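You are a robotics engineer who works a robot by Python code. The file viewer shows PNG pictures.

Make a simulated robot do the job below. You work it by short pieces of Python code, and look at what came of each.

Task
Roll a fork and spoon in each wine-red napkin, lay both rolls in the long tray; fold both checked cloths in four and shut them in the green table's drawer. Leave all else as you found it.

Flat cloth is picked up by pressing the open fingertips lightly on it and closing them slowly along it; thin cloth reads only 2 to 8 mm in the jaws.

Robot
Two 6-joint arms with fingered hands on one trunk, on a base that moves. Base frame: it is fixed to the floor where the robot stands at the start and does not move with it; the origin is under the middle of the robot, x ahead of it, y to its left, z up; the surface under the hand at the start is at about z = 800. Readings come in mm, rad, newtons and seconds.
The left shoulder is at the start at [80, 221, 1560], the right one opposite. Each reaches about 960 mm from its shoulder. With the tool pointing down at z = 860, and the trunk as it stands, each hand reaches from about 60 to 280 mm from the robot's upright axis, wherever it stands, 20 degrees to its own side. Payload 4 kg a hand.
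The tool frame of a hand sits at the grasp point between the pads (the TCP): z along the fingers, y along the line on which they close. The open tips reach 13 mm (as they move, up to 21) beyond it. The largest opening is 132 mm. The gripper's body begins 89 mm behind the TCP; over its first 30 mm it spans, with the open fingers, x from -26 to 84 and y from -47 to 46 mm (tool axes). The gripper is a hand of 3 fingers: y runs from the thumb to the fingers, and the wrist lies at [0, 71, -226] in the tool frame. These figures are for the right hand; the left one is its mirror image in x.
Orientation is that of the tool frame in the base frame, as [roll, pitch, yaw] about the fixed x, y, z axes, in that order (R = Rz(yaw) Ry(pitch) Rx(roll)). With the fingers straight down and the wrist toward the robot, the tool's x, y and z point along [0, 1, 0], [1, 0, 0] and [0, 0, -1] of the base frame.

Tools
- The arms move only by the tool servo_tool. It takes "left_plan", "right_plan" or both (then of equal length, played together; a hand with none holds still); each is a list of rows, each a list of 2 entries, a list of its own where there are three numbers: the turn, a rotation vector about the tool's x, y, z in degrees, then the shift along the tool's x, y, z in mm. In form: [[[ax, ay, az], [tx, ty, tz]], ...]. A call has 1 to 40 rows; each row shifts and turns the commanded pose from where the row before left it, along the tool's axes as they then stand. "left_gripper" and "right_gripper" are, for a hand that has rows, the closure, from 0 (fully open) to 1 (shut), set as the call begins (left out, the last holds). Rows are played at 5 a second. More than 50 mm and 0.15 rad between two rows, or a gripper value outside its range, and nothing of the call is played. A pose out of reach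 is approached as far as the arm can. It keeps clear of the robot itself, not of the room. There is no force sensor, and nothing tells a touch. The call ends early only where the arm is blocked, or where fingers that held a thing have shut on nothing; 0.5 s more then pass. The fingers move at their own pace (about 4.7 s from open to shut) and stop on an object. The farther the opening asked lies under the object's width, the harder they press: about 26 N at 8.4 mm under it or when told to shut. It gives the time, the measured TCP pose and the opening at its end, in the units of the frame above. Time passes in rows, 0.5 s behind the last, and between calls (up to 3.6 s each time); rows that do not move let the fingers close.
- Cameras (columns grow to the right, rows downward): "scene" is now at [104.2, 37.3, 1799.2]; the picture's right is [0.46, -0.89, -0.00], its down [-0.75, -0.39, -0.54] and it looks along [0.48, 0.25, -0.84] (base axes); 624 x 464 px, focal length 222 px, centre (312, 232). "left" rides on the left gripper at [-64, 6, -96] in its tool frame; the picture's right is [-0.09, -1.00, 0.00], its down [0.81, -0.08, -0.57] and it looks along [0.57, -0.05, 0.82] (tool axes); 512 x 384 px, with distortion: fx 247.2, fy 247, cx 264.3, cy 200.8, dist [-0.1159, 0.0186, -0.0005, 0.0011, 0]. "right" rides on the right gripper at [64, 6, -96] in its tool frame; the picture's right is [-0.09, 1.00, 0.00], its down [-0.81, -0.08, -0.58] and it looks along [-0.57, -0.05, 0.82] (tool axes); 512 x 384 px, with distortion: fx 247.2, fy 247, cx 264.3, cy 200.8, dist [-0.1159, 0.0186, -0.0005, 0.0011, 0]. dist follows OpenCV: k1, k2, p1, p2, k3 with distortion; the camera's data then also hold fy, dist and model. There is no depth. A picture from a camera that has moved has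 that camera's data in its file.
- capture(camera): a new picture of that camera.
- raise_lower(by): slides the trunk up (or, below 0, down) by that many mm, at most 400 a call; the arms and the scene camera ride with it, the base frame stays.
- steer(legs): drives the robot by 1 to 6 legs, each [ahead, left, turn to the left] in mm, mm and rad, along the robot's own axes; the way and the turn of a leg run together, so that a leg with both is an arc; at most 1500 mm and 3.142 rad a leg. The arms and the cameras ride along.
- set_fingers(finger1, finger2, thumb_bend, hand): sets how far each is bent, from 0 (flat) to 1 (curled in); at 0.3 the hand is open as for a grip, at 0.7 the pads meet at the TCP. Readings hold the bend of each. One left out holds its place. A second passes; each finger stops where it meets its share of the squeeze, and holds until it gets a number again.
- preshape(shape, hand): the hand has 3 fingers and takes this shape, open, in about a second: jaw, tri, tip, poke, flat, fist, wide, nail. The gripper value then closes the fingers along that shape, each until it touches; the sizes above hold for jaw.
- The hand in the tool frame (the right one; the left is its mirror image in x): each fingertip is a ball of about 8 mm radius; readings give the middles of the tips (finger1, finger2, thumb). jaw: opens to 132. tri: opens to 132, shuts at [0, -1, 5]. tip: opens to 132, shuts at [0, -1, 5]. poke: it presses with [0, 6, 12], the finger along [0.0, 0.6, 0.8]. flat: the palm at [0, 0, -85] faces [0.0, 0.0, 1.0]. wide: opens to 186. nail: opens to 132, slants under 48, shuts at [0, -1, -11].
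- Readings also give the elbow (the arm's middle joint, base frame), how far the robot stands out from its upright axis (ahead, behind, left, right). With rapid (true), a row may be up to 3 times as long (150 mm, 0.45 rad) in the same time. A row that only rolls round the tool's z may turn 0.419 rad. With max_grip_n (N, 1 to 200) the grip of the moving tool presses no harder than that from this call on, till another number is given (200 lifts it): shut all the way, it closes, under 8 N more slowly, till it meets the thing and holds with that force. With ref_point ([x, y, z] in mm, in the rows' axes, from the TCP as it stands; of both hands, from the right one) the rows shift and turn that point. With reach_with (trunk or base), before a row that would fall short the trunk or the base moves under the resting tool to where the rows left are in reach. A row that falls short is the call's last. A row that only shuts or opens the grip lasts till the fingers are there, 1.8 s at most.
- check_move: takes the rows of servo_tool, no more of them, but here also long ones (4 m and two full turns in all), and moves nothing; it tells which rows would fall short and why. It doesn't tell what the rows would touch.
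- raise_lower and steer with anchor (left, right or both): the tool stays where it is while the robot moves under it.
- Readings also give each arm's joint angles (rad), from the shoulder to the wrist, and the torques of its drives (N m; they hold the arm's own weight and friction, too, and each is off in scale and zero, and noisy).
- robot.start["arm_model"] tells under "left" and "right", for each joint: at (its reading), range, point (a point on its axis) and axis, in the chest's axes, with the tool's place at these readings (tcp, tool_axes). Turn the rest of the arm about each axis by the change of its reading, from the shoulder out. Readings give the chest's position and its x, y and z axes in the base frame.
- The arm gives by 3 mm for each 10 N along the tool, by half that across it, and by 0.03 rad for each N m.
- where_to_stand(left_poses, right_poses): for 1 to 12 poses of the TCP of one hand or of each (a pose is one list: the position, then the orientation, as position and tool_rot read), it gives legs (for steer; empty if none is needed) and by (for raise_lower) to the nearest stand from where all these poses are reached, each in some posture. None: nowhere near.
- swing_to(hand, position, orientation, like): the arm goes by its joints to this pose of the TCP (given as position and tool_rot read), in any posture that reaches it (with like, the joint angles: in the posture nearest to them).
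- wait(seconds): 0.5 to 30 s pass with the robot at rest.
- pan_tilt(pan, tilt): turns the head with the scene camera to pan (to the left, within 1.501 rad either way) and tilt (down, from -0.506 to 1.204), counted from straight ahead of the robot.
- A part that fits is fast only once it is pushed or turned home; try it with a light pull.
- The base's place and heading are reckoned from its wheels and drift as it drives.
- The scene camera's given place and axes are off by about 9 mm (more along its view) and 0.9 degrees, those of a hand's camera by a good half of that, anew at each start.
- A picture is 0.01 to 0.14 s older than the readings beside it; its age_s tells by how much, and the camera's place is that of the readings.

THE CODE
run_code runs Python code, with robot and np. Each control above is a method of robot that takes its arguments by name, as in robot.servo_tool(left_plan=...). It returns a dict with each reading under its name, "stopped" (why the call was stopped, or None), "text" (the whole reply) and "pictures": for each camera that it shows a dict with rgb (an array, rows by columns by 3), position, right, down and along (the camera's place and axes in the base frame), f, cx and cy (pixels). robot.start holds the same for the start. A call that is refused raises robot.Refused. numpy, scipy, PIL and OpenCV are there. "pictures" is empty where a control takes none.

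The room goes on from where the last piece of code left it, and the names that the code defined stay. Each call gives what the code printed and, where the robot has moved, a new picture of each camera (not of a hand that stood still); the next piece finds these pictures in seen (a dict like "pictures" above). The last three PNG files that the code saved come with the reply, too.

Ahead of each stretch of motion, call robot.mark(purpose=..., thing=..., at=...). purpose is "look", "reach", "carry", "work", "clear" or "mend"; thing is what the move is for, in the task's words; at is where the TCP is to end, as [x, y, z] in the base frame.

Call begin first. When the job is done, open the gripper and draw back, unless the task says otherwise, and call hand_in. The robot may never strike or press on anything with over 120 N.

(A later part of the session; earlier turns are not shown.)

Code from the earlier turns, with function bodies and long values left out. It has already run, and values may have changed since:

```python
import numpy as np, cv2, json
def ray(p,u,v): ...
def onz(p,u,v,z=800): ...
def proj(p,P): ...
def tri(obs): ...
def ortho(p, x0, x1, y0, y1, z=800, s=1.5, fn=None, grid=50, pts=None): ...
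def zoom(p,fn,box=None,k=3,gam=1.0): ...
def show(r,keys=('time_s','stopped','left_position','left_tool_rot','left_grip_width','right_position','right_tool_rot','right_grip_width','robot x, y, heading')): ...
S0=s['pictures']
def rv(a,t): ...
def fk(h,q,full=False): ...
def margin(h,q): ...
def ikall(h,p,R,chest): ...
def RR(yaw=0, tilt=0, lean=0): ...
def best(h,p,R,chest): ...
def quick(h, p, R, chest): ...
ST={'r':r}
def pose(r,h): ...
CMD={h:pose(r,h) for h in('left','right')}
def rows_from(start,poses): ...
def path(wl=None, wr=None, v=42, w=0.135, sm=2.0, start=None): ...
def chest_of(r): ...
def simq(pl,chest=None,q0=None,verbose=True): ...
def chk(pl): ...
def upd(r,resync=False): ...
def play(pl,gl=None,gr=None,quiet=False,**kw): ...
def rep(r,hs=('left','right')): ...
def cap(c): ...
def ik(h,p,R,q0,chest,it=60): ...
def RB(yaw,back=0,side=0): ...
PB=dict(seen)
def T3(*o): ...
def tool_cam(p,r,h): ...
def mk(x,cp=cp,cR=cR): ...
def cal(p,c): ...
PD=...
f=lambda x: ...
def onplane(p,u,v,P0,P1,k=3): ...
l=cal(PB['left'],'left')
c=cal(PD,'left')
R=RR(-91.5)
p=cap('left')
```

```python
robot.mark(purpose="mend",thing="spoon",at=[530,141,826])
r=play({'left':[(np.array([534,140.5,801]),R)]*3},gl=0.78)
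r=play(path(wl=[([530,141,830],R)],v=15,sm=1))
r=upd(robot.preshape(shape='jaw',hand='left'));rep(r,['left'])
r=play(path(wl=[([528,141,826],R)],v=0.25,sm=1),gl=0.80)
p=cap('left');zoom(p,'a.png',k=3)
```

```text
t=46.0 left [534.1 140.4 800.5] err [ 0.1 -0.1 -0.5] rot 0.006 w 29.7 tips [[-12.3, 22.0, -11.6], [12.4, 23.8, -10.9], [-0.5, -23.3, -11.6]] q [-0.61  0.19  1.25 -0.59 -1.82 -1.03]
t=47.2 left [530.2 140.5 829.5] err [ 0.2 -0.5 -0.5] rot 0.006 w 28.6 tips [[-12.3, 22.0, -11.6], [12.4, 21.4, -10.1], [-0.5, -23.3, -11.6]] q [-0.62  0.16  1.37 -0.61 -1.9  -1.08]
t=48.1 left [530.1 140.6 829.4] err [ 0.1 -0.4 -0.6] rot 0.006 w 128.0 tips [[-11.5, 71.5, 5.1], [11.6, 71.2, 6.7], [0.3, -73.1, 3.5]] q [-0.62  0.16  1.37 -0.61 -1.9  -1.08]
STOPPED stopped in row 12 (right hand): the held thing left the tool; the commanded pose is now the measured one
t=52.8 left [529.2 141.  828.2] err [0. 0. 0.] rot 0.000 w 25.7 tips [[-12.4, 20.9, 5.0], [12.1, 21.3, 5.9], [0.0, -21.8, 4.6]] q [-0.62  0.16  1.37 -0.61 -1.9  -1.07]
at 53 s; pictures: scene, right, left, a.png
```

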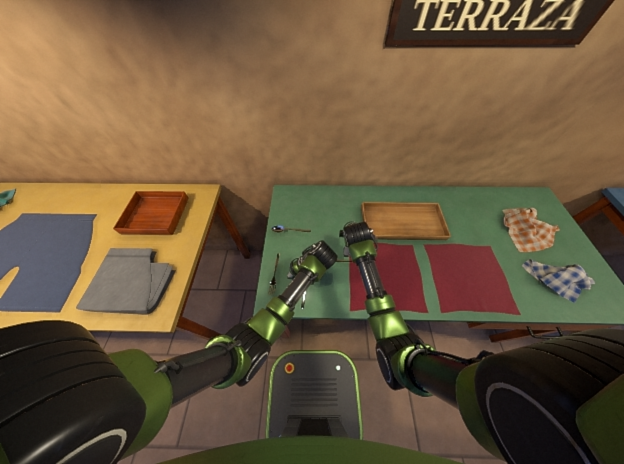

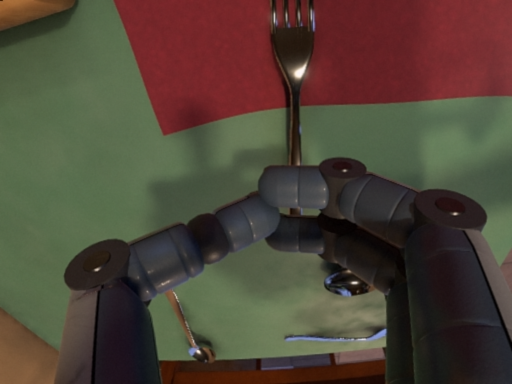

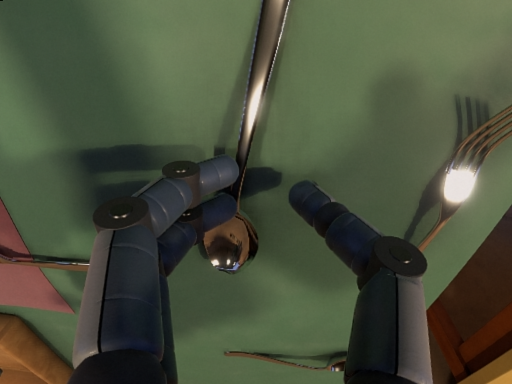

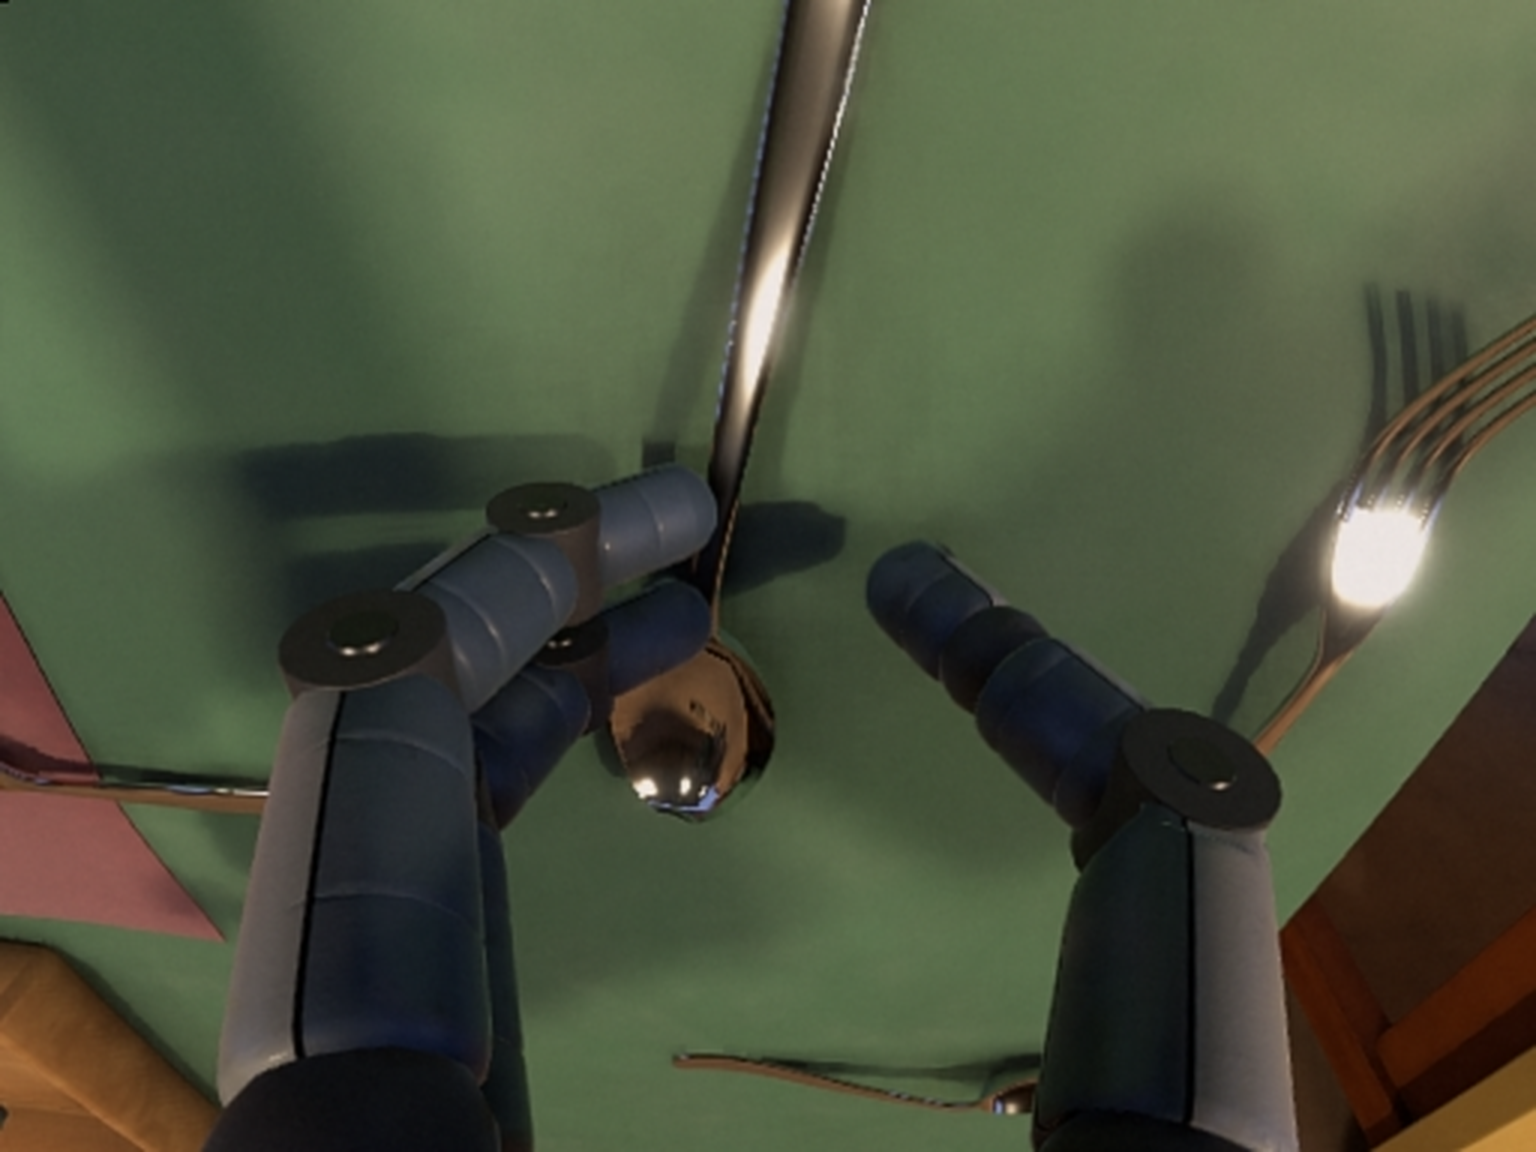

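```python
pL=cal(cap('left'),'left');pR=cal(cap('right'),'right');CMD['right']=pose(ST['r'],'right')
b=cal(PB['right'],'right')
print([onplane(b,u,v,[436,147.3],[547.9,144.1]).round(1) for u,v in[(1378,410),(1420,410),(1480,408),(1530,404)]])
print('spoon now',[onz(pL,(u-1)/3,(v-1)/3,z).round(1) for u,v,z in[(826,5,804),(765,300,809),(728,470,814),(705,590,816.5),(680,817,814)]])
R0c=cal(S0['right'],'right')
print('napkin1',[onz(R0c,(u-1)/3,(v-1)/3,801).round(0) for u,v in[(380,433),(1227,408),(1080,905),(568,920)]])
print('napkin2',[onz(R0c,(u-1)/3,(v-1)/3,801).round(0) for u,v in[(592,956),(1066,948),(1010,1118),(667,1127)]])
print('far-left now',onz(pR,164,134,801))
ortho(pR,480,780,-160,120,s=4,z=803,fn='a.png',grid=25)
```

```text
[array([548.3, 144.1, 817.2]), array([535.5, 144.5, 817.6]), array([515.4, 145. , 816.6]), array([496.4, 145.6, 814. ])]
spoon now [array([444.2, 141.6, 804. ]), array([484.8, 135. , 809. ]), array([512.2, 129.9, 814. ]), array([535.6, 126. , 816.5]), array([605.2, 118.6, 814. ])]
napkin1 [array([409., -40., 801.]), array([714., -58., 801.]), array([ 703., -366.,  801.]), array([ 391., -355.,  801.])]
napkin2 [array([ 394., -398.,  801.]), array([ 701., -417.,  801.]), array([ 695., -725.,  801.]), array([ 376., -718.,  801.])]
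far-left now [715.99 -57.38 801.  ]
at 53 s; pictures: a.png
```

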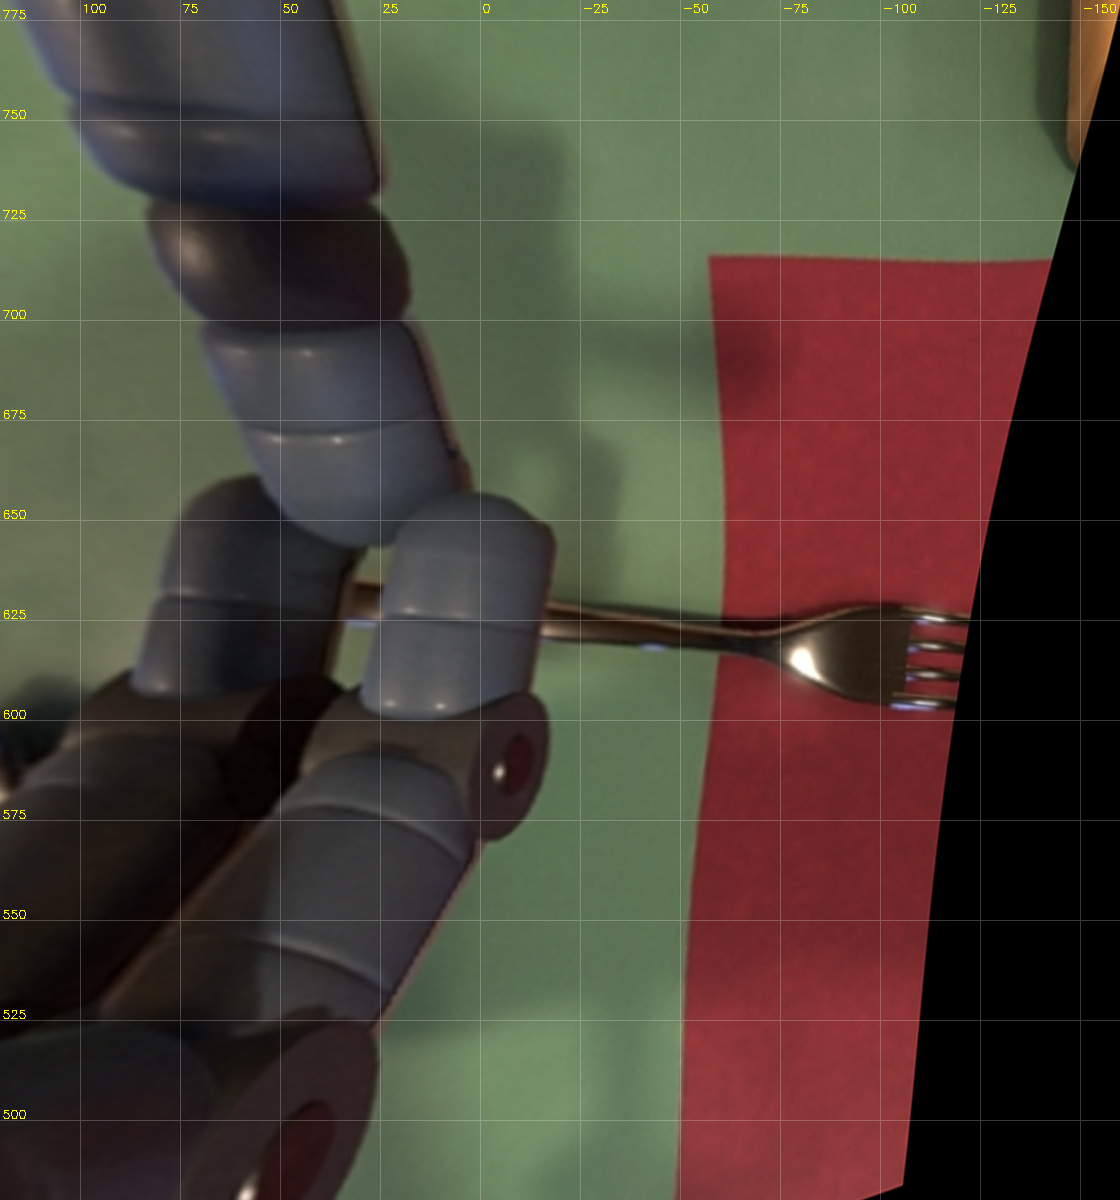

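```python
R=RR(-99)
robot.mark(purpose="reach",thing="spoon",at=[527,127.5,820])
pl=path(wl=[([527,127.5,826],R),([527,127.5,820.5],R)],v=10,sm=1);simq(pl)
r=play(pl)
pL=cal(cap('left'),'left');zoom(pL,'a.png')
```

```text
left 3 rows maxerr 0.000 min [-0.65  0.17  1.33 -0.62 -1.87 -1.14] max [-0.63  0.17  1.35 -0.61 -1.82 -1.1 ] maxstep 0.04
t=54.0 left [527.  127.4 820.2] err [ 0.  -0.1 -0.3] rot 0.004 w 25.5 tips [[-12.4, 20.9, 5.0], [11.8, 20.0, 6.0], [0.0, -21.8, 4.6]] q [-0.65  0.16  1.35 -0.62 -1.83 -1.14]
at 54 s; pictures: scene, left, a.png
```

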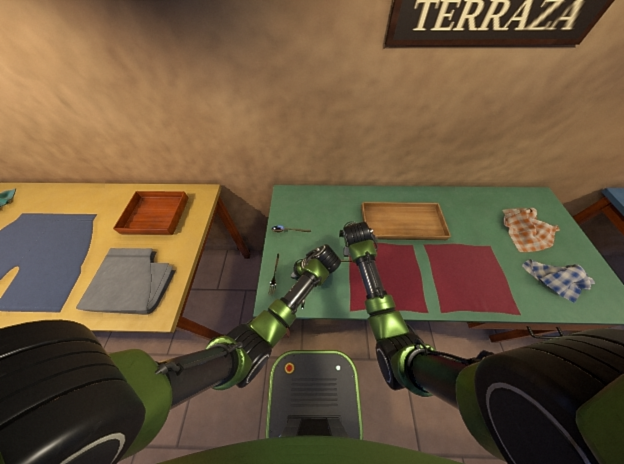

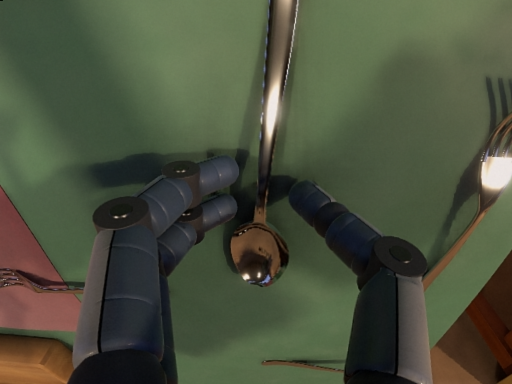

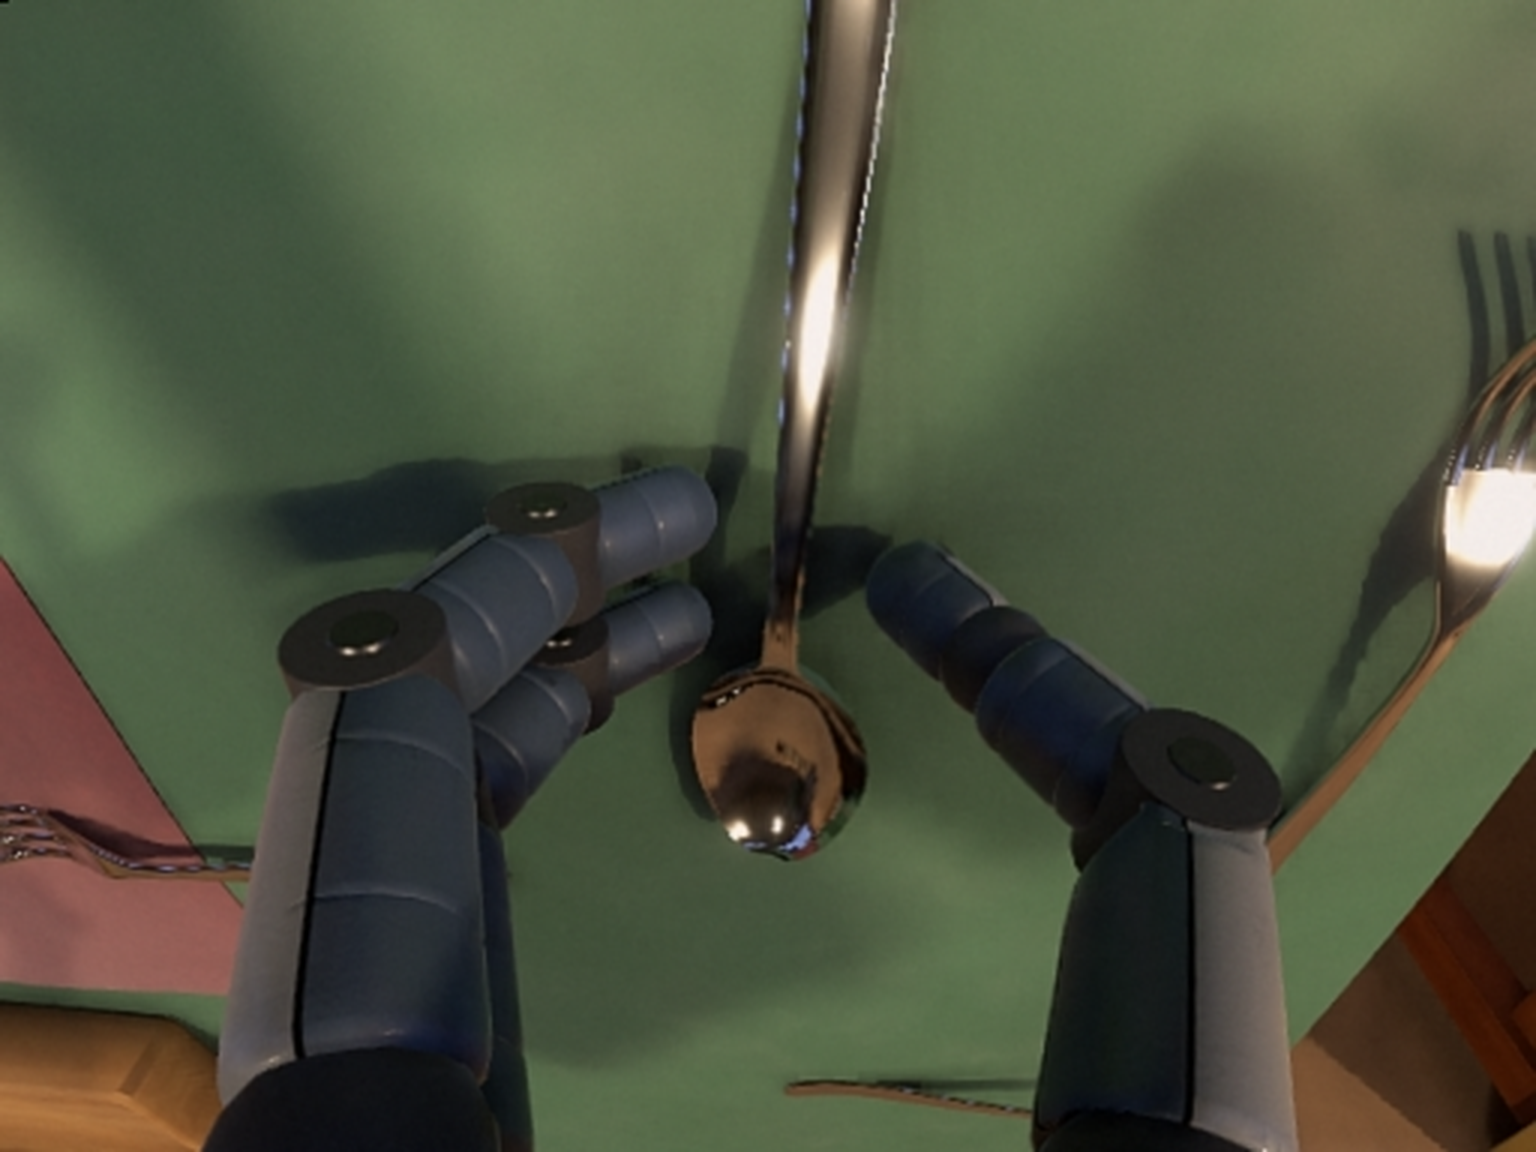

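```python
r=play({'left':[(np.array([527,127.5,820.5]),R)]*7},gl=1.0,max_grip_n=5)
zoom(cap('left'),'a.png',k=2)
if r['left_grip_width']>2:
    robot.mark(purpose="carry",thing="spoon",at=[527,127.5,845])
    r=play(path(wl=[([527,127.5,845],R)],v=8,sm=1))
    zoom(cap('left'),'b.png',k=2)
```

```text
t=58.7 left [526.9 127.4 820.4] err [-0.1 -0.1 -0.1] rot 0.004 w 3.3 tips [[-11.8, 9.1, 5.6], [11.9, 8.7, 5.1], [0.5, -9.5, 3.6]] q [-0.65  0.16  1.35 -0.62 -1.83 -1.14]
t=60.4 left [527.2 127.6 845.3] err [0.2 0.1 0.3] rot 0.004 w 0.0 tips [[-11.8, 6.2, 4.0], [12.5, 5.1, 4.3], [-0.1, -6.2, 1.4]] q [-0.65  0.15  1.44 -0.64 -1.89 -1.19]
at 61 s; pictures: scene, left, a.png, b.png
```

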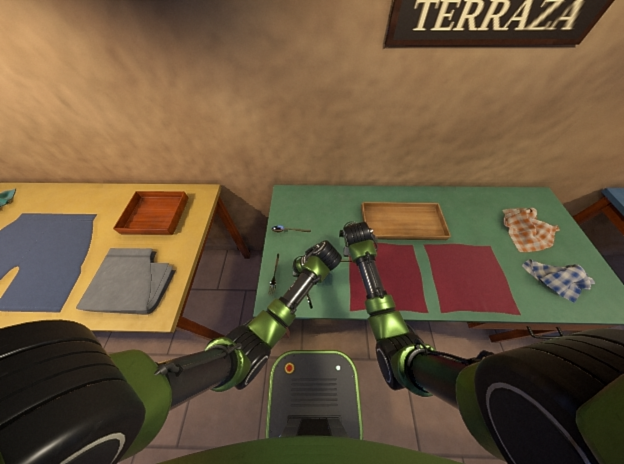

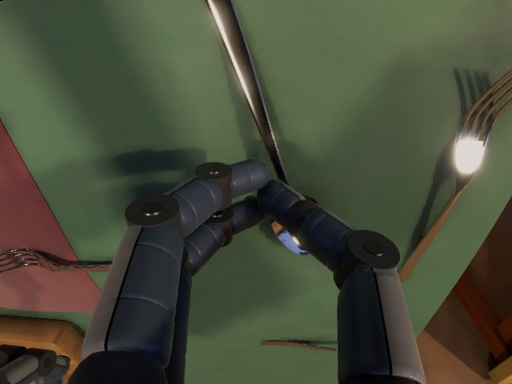

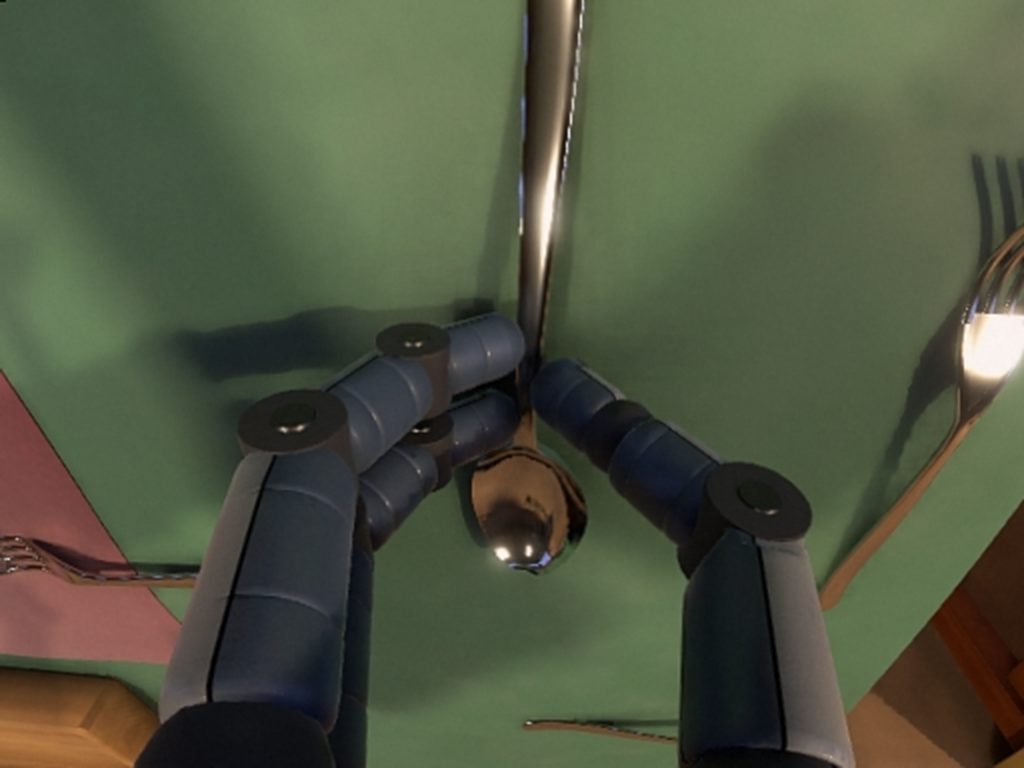

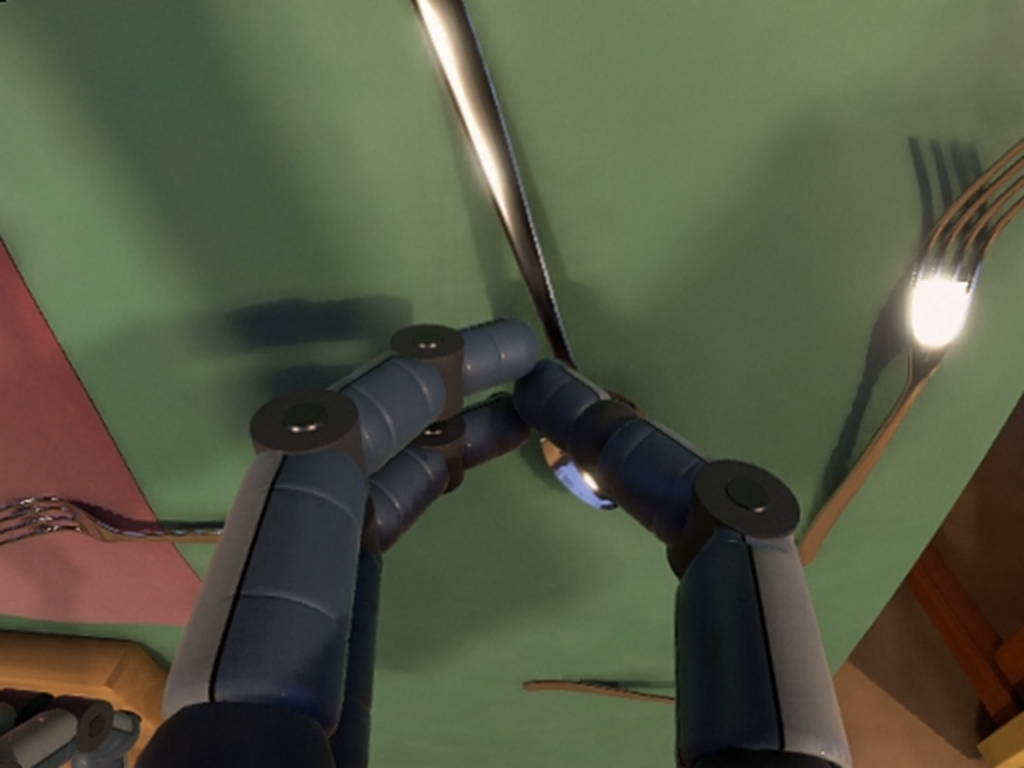

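```python
pL=cal(cap('left'),'left');zoom(pL,'a.png')
ortho(pL,420,640,60,220,s=5,z=813,fn='b.png',grid=20)
```

```text
at 63 s; pictures: a.png, b.png
```

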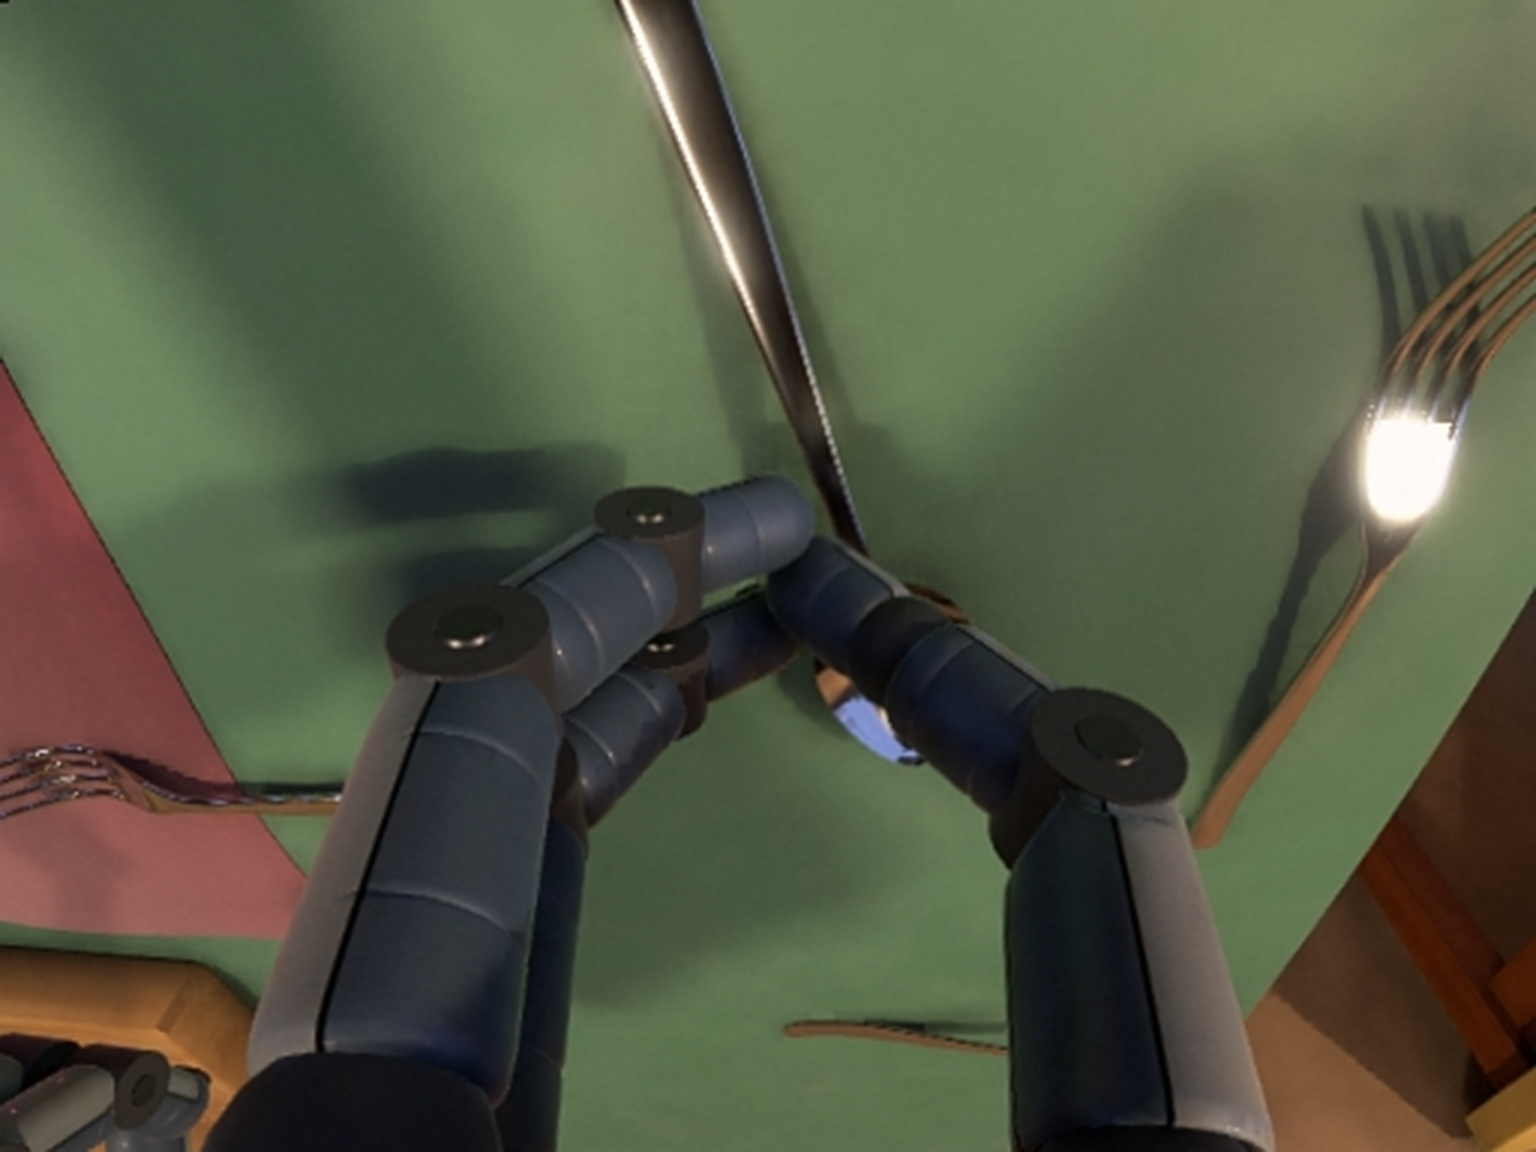

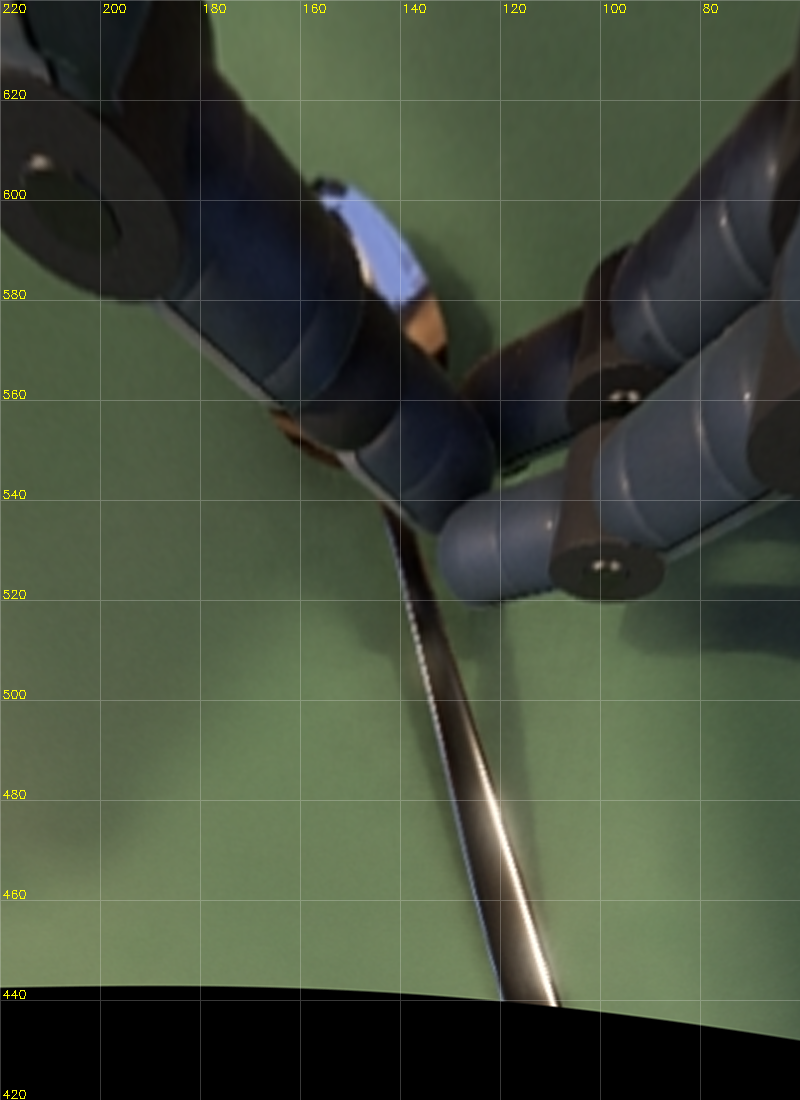

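```python
R=RR(-74.5)
robot.mark(purpose="mend",thing="spoon",at=[527.5,138,817])
pl=path(wl=[([527.5,138,832],R),([527.5,138,817.3],R,8)],v=8,sm=1);simq(pl)
if chk(pl):
    r=play(pl,gl=0.82)
    pL=cal(cap('left'),'left');zoom(pL,'a.png')
```

```text
left 7 rows maxerr 0.016 min [-0.65  0.17  1.25 -0.62 -2.01 -1.15] max [-0.59  0.22  1.4  -0.48 -1.9  -0.8 ] maxstep 0.10
check: every row is in reach
t=64.4 left [528.2 137.1 818.2] err [ 0.7 -0.9  0.9] rot 0.046 w 23.3 tips [[-12.1, 19.8, 4.8], [12.3, 19.9, 5.1], [0.4, -20.9, 4.5]] q [-0.59  0.21  1.28 -0.5  -1.98 -0.84]
at 65 s; pictures: scene, left, a.png
```

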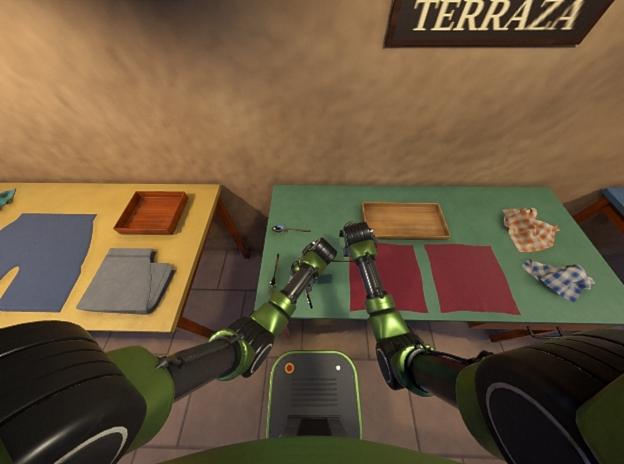

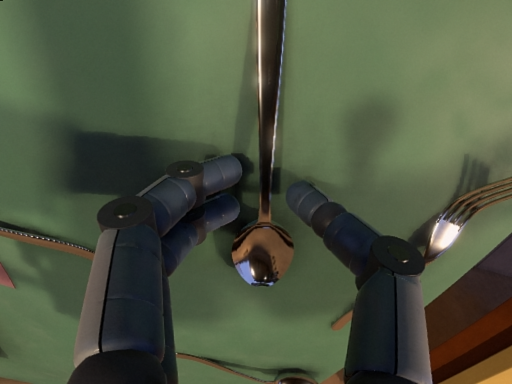

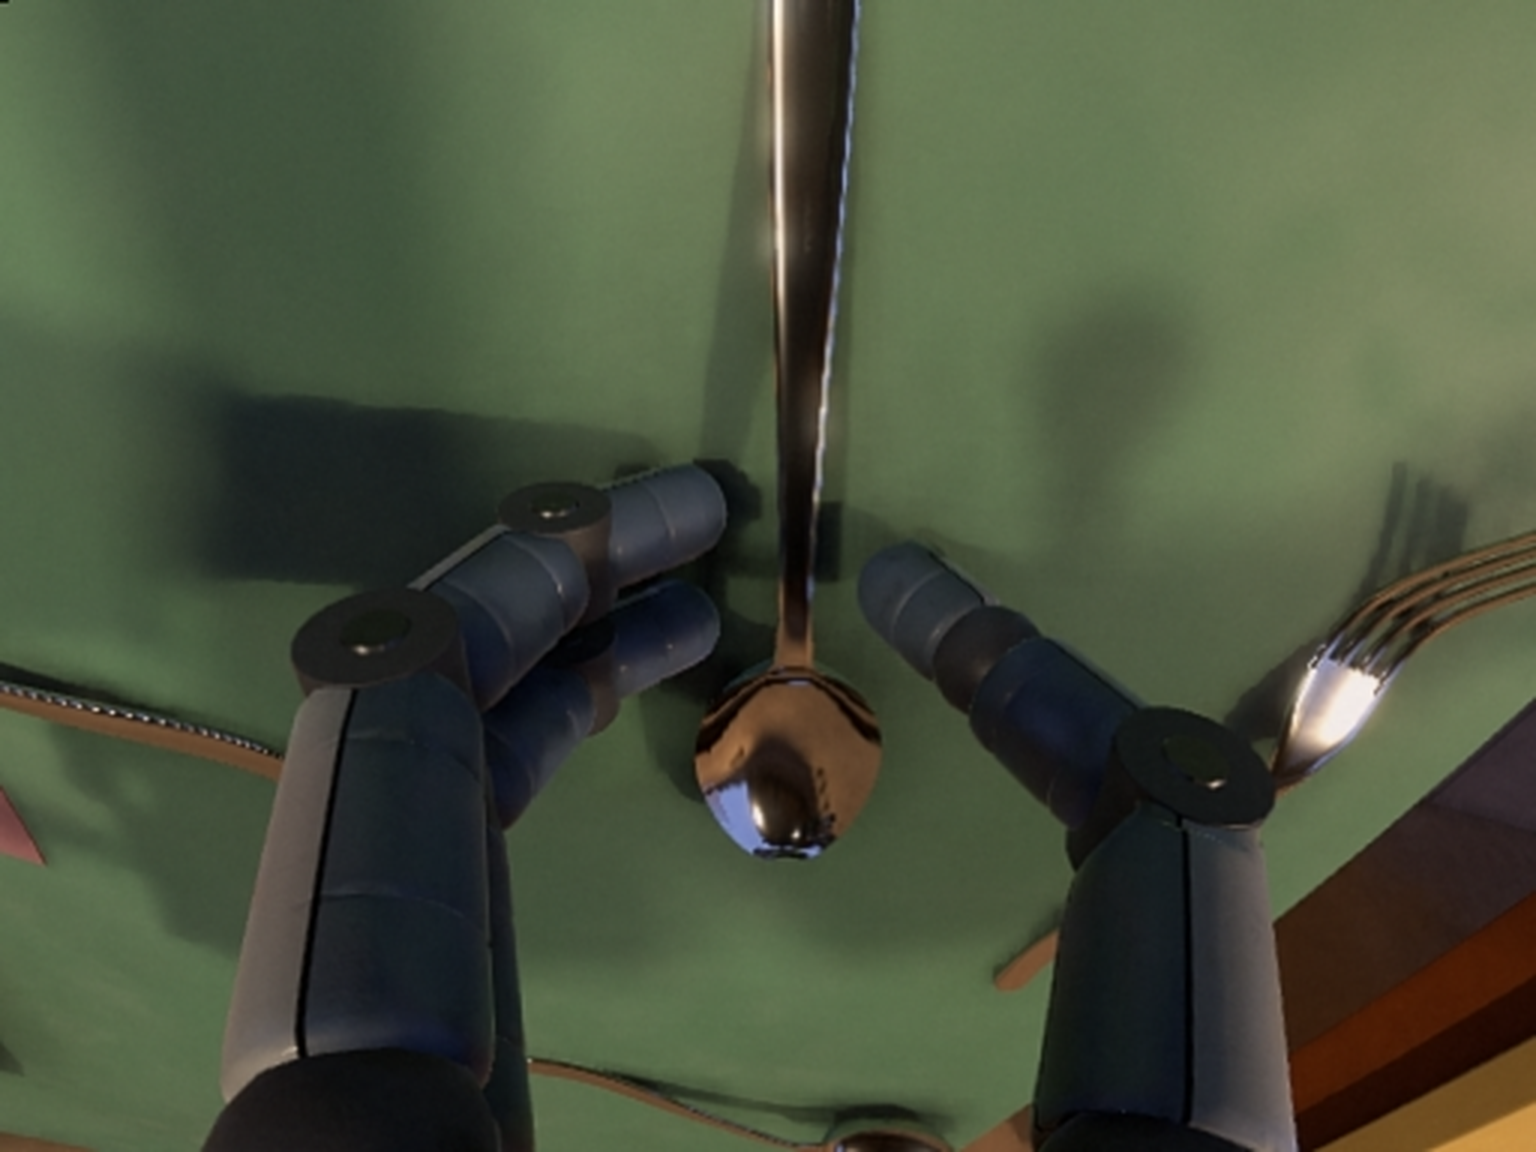

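```python
R=RR(-76.5)
r=play({'left':[(np.array([527.5,138,817.3]),R)]*6},gl=1.0,max_grip_n=8)
print(r['left_tool_rot'])
zoom(cap('left'),'a.png',k=3)
```

```text
t=68.3 left [527.9 136.8 818.2] err [ 0.4 -1.2  0.9] rot 0.044 w 0.7 tips [[-11.8, 5.7, 4.7], [11.9, 7.2, 4.5], [-0.7, -6.9, 3.1]] q [-0.6   0.2   1.29 -0.51 -1.97 -0.86]
[3.138, -0.002, 0.192]
at 68 s; pictures: scene, left, a.png
```

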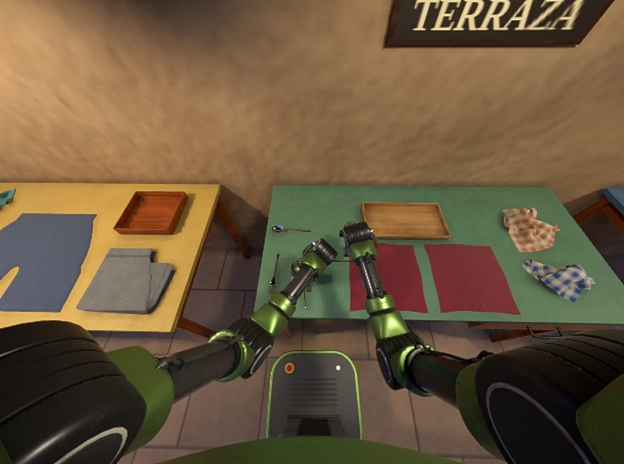

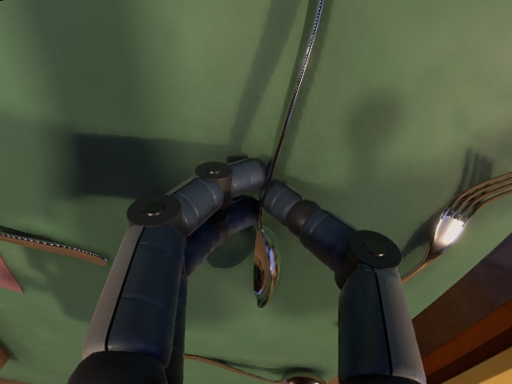

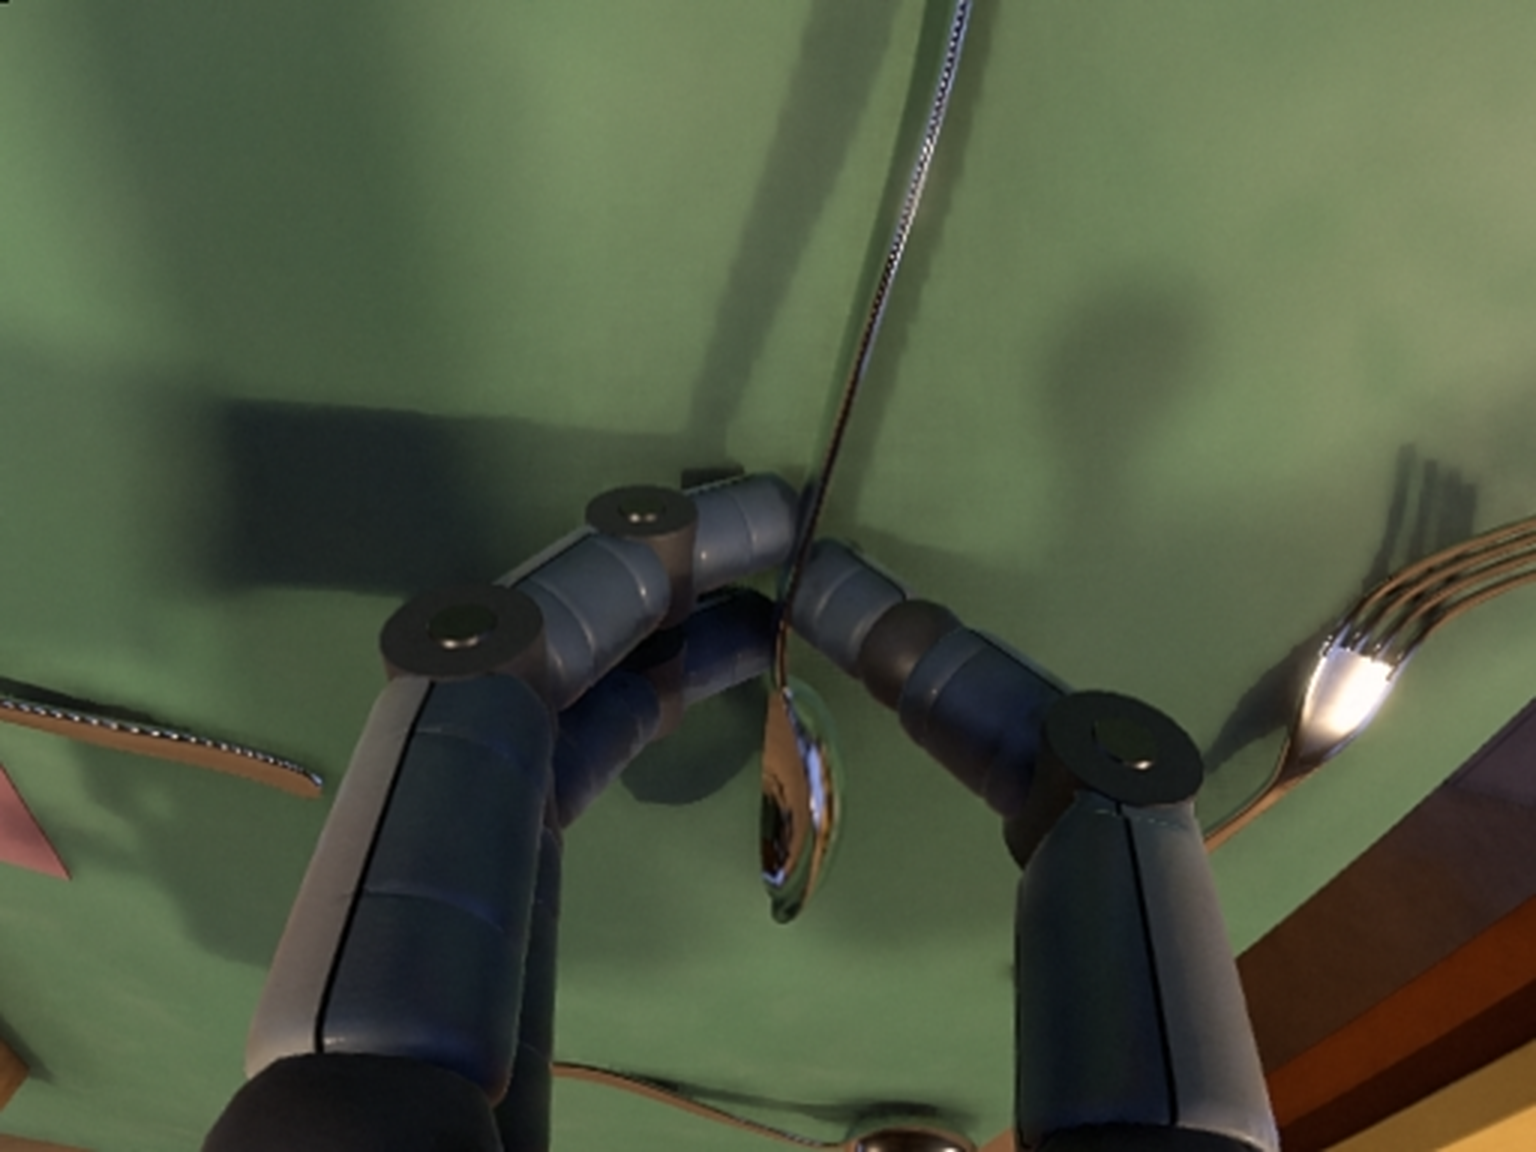

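```python
print(r['text'][:400])
CMD['left']=pose(ST['r'],'left')
robot.mark(purpose="carry",thing="spoon",at=[527,137,842])
r=play(path(wl=[([527.5,137,828],RR(-81)),([527.5,137,842],RR(-92))],v=8,w=.08,sm=1))
zoom(cap('left'),'a.png',k=2)
```

```text
time_s: 68.3
left_position: [527.9, 136.8, 818.2]
left_tool_rot: [3.138, -0.002, 0.192]
left_grip_width: 0.7
left_shape: jaw
left_bend: [0.71, 0.71, 0.72]
left_fingertips: [[-11.8, 5.7, 4.7], [11.9, 7.2, 4.5], [-0.7, -6.9, 3.1]]
left_joint angles: [-0.6, 0.201, 0.0, 1.29, -0.513, -1.972, -0.864]
left_joint torques: [-0.1, 16.91, 1.01, 6.82, -0.32, -0.29, 0.11]
left_elbow: [260.0, 259.0, 1110.0]
ri
t=69.9 left [527.8 137.4 841.9] err [ 0.3  0.4 -0.1] rot 0.004 w 0.4 tips [[-11.8, 5.7, 4.7], [11.9, 7.2, 4.5], [-0.7, -6.9, 3.1]] q [-0.62  0.16  1.42 -0.61 -1.94 -1.1 ]
at 70 s; pictures: scene, left, a.png
```

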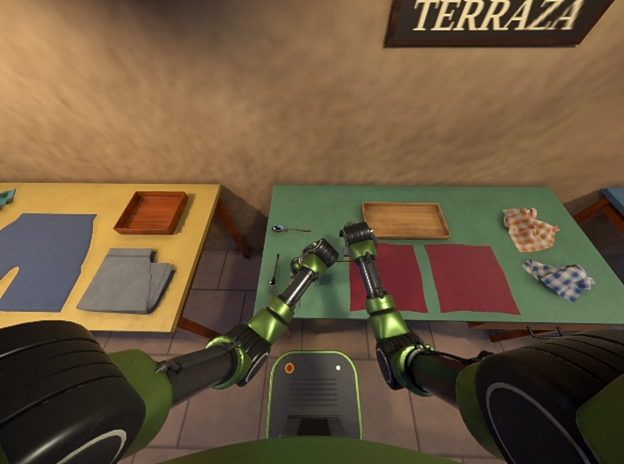

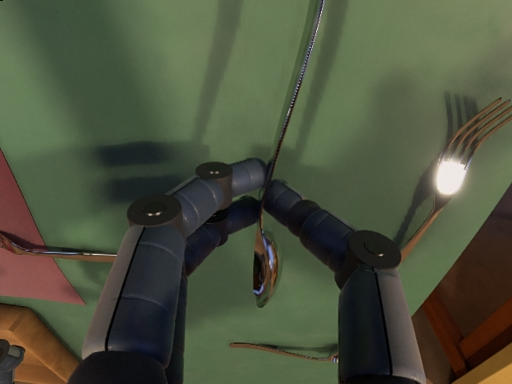

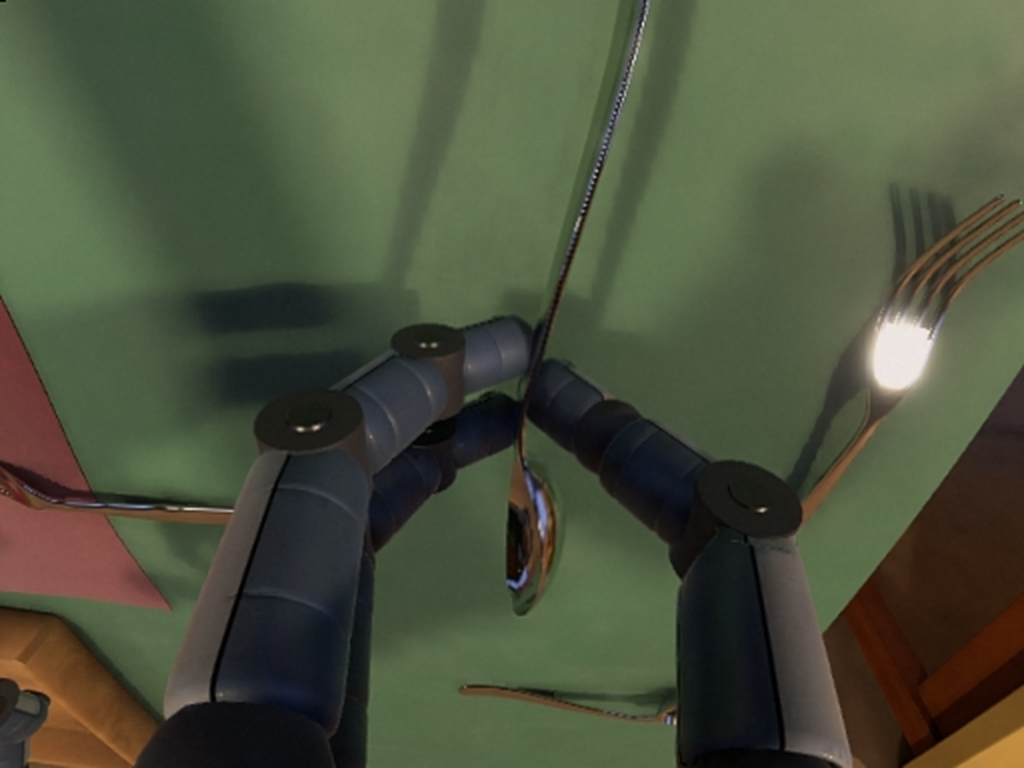

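```python
robot.mark(purpose="carry",thing="spoon",at=[474,-218,826])
r=upd(robot.steer(legs=[[0,-296,-0.048]]),True);show(r)
PE={c:cal(cap(c),c) for c in('left','right')}
pl=path(wl=[([490,-205,842],RR(-140)),([474,-218,836],RR(-182.5)),([474,-218,827],RR(-182.5),8)],v=20,w=.13);simq(pl)
if chk(pl):
    r=play(pl)
    pL=cal(cap('left'),'left');zoom(pL,'a.png',k=2)
    ortho(pL,370,740,-400,0,s=2.5,z=801,fn='b.png',grid=25)
    ortho(cal(cap('right'),'right'),370,740,-400,0,s=2.5,z=801,fn='c.png',grid=25)
```

```text
{'time_s': 72.6, 'stopped': None, 'left_position': [524.3, -172.2, 842.0], 'left_tool_rot': [-3.14, 0.004, -0.068], 'left_grip_width': 1.3, 'right_position': [630.6, -357.9, 880.1], 'right_tool_rot': [-3.14, 0.003, -1.69], 'right_grip_width': 0.0, 'robot x, y, heading': [83.7, -190.4, -0.031]}
left 16 rows maxerr 0.001 min [-0.78 -0.12  1.41 -0.7  -1.92 -2.26] max [-0.62  0.16  1.7  -0.52 -1.07 -1.13] maxstep 0.11
check: every row is in reach
t=76.6 left [ 474.3 -217.2  826.8] err [ 0.3  0.8 -0.2] rot 0.005 w 0.0 tips [[-11.2, 3.9, 5.0], [12.2, 5.7, 3.8], [-0.2, -4.8, 2.8]] q [-0.77 -0.13  1.69 -0.52 -1.07 -2.25]
at 77 s; pictures: scene, right, left, a.png, b.png, c.png
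```

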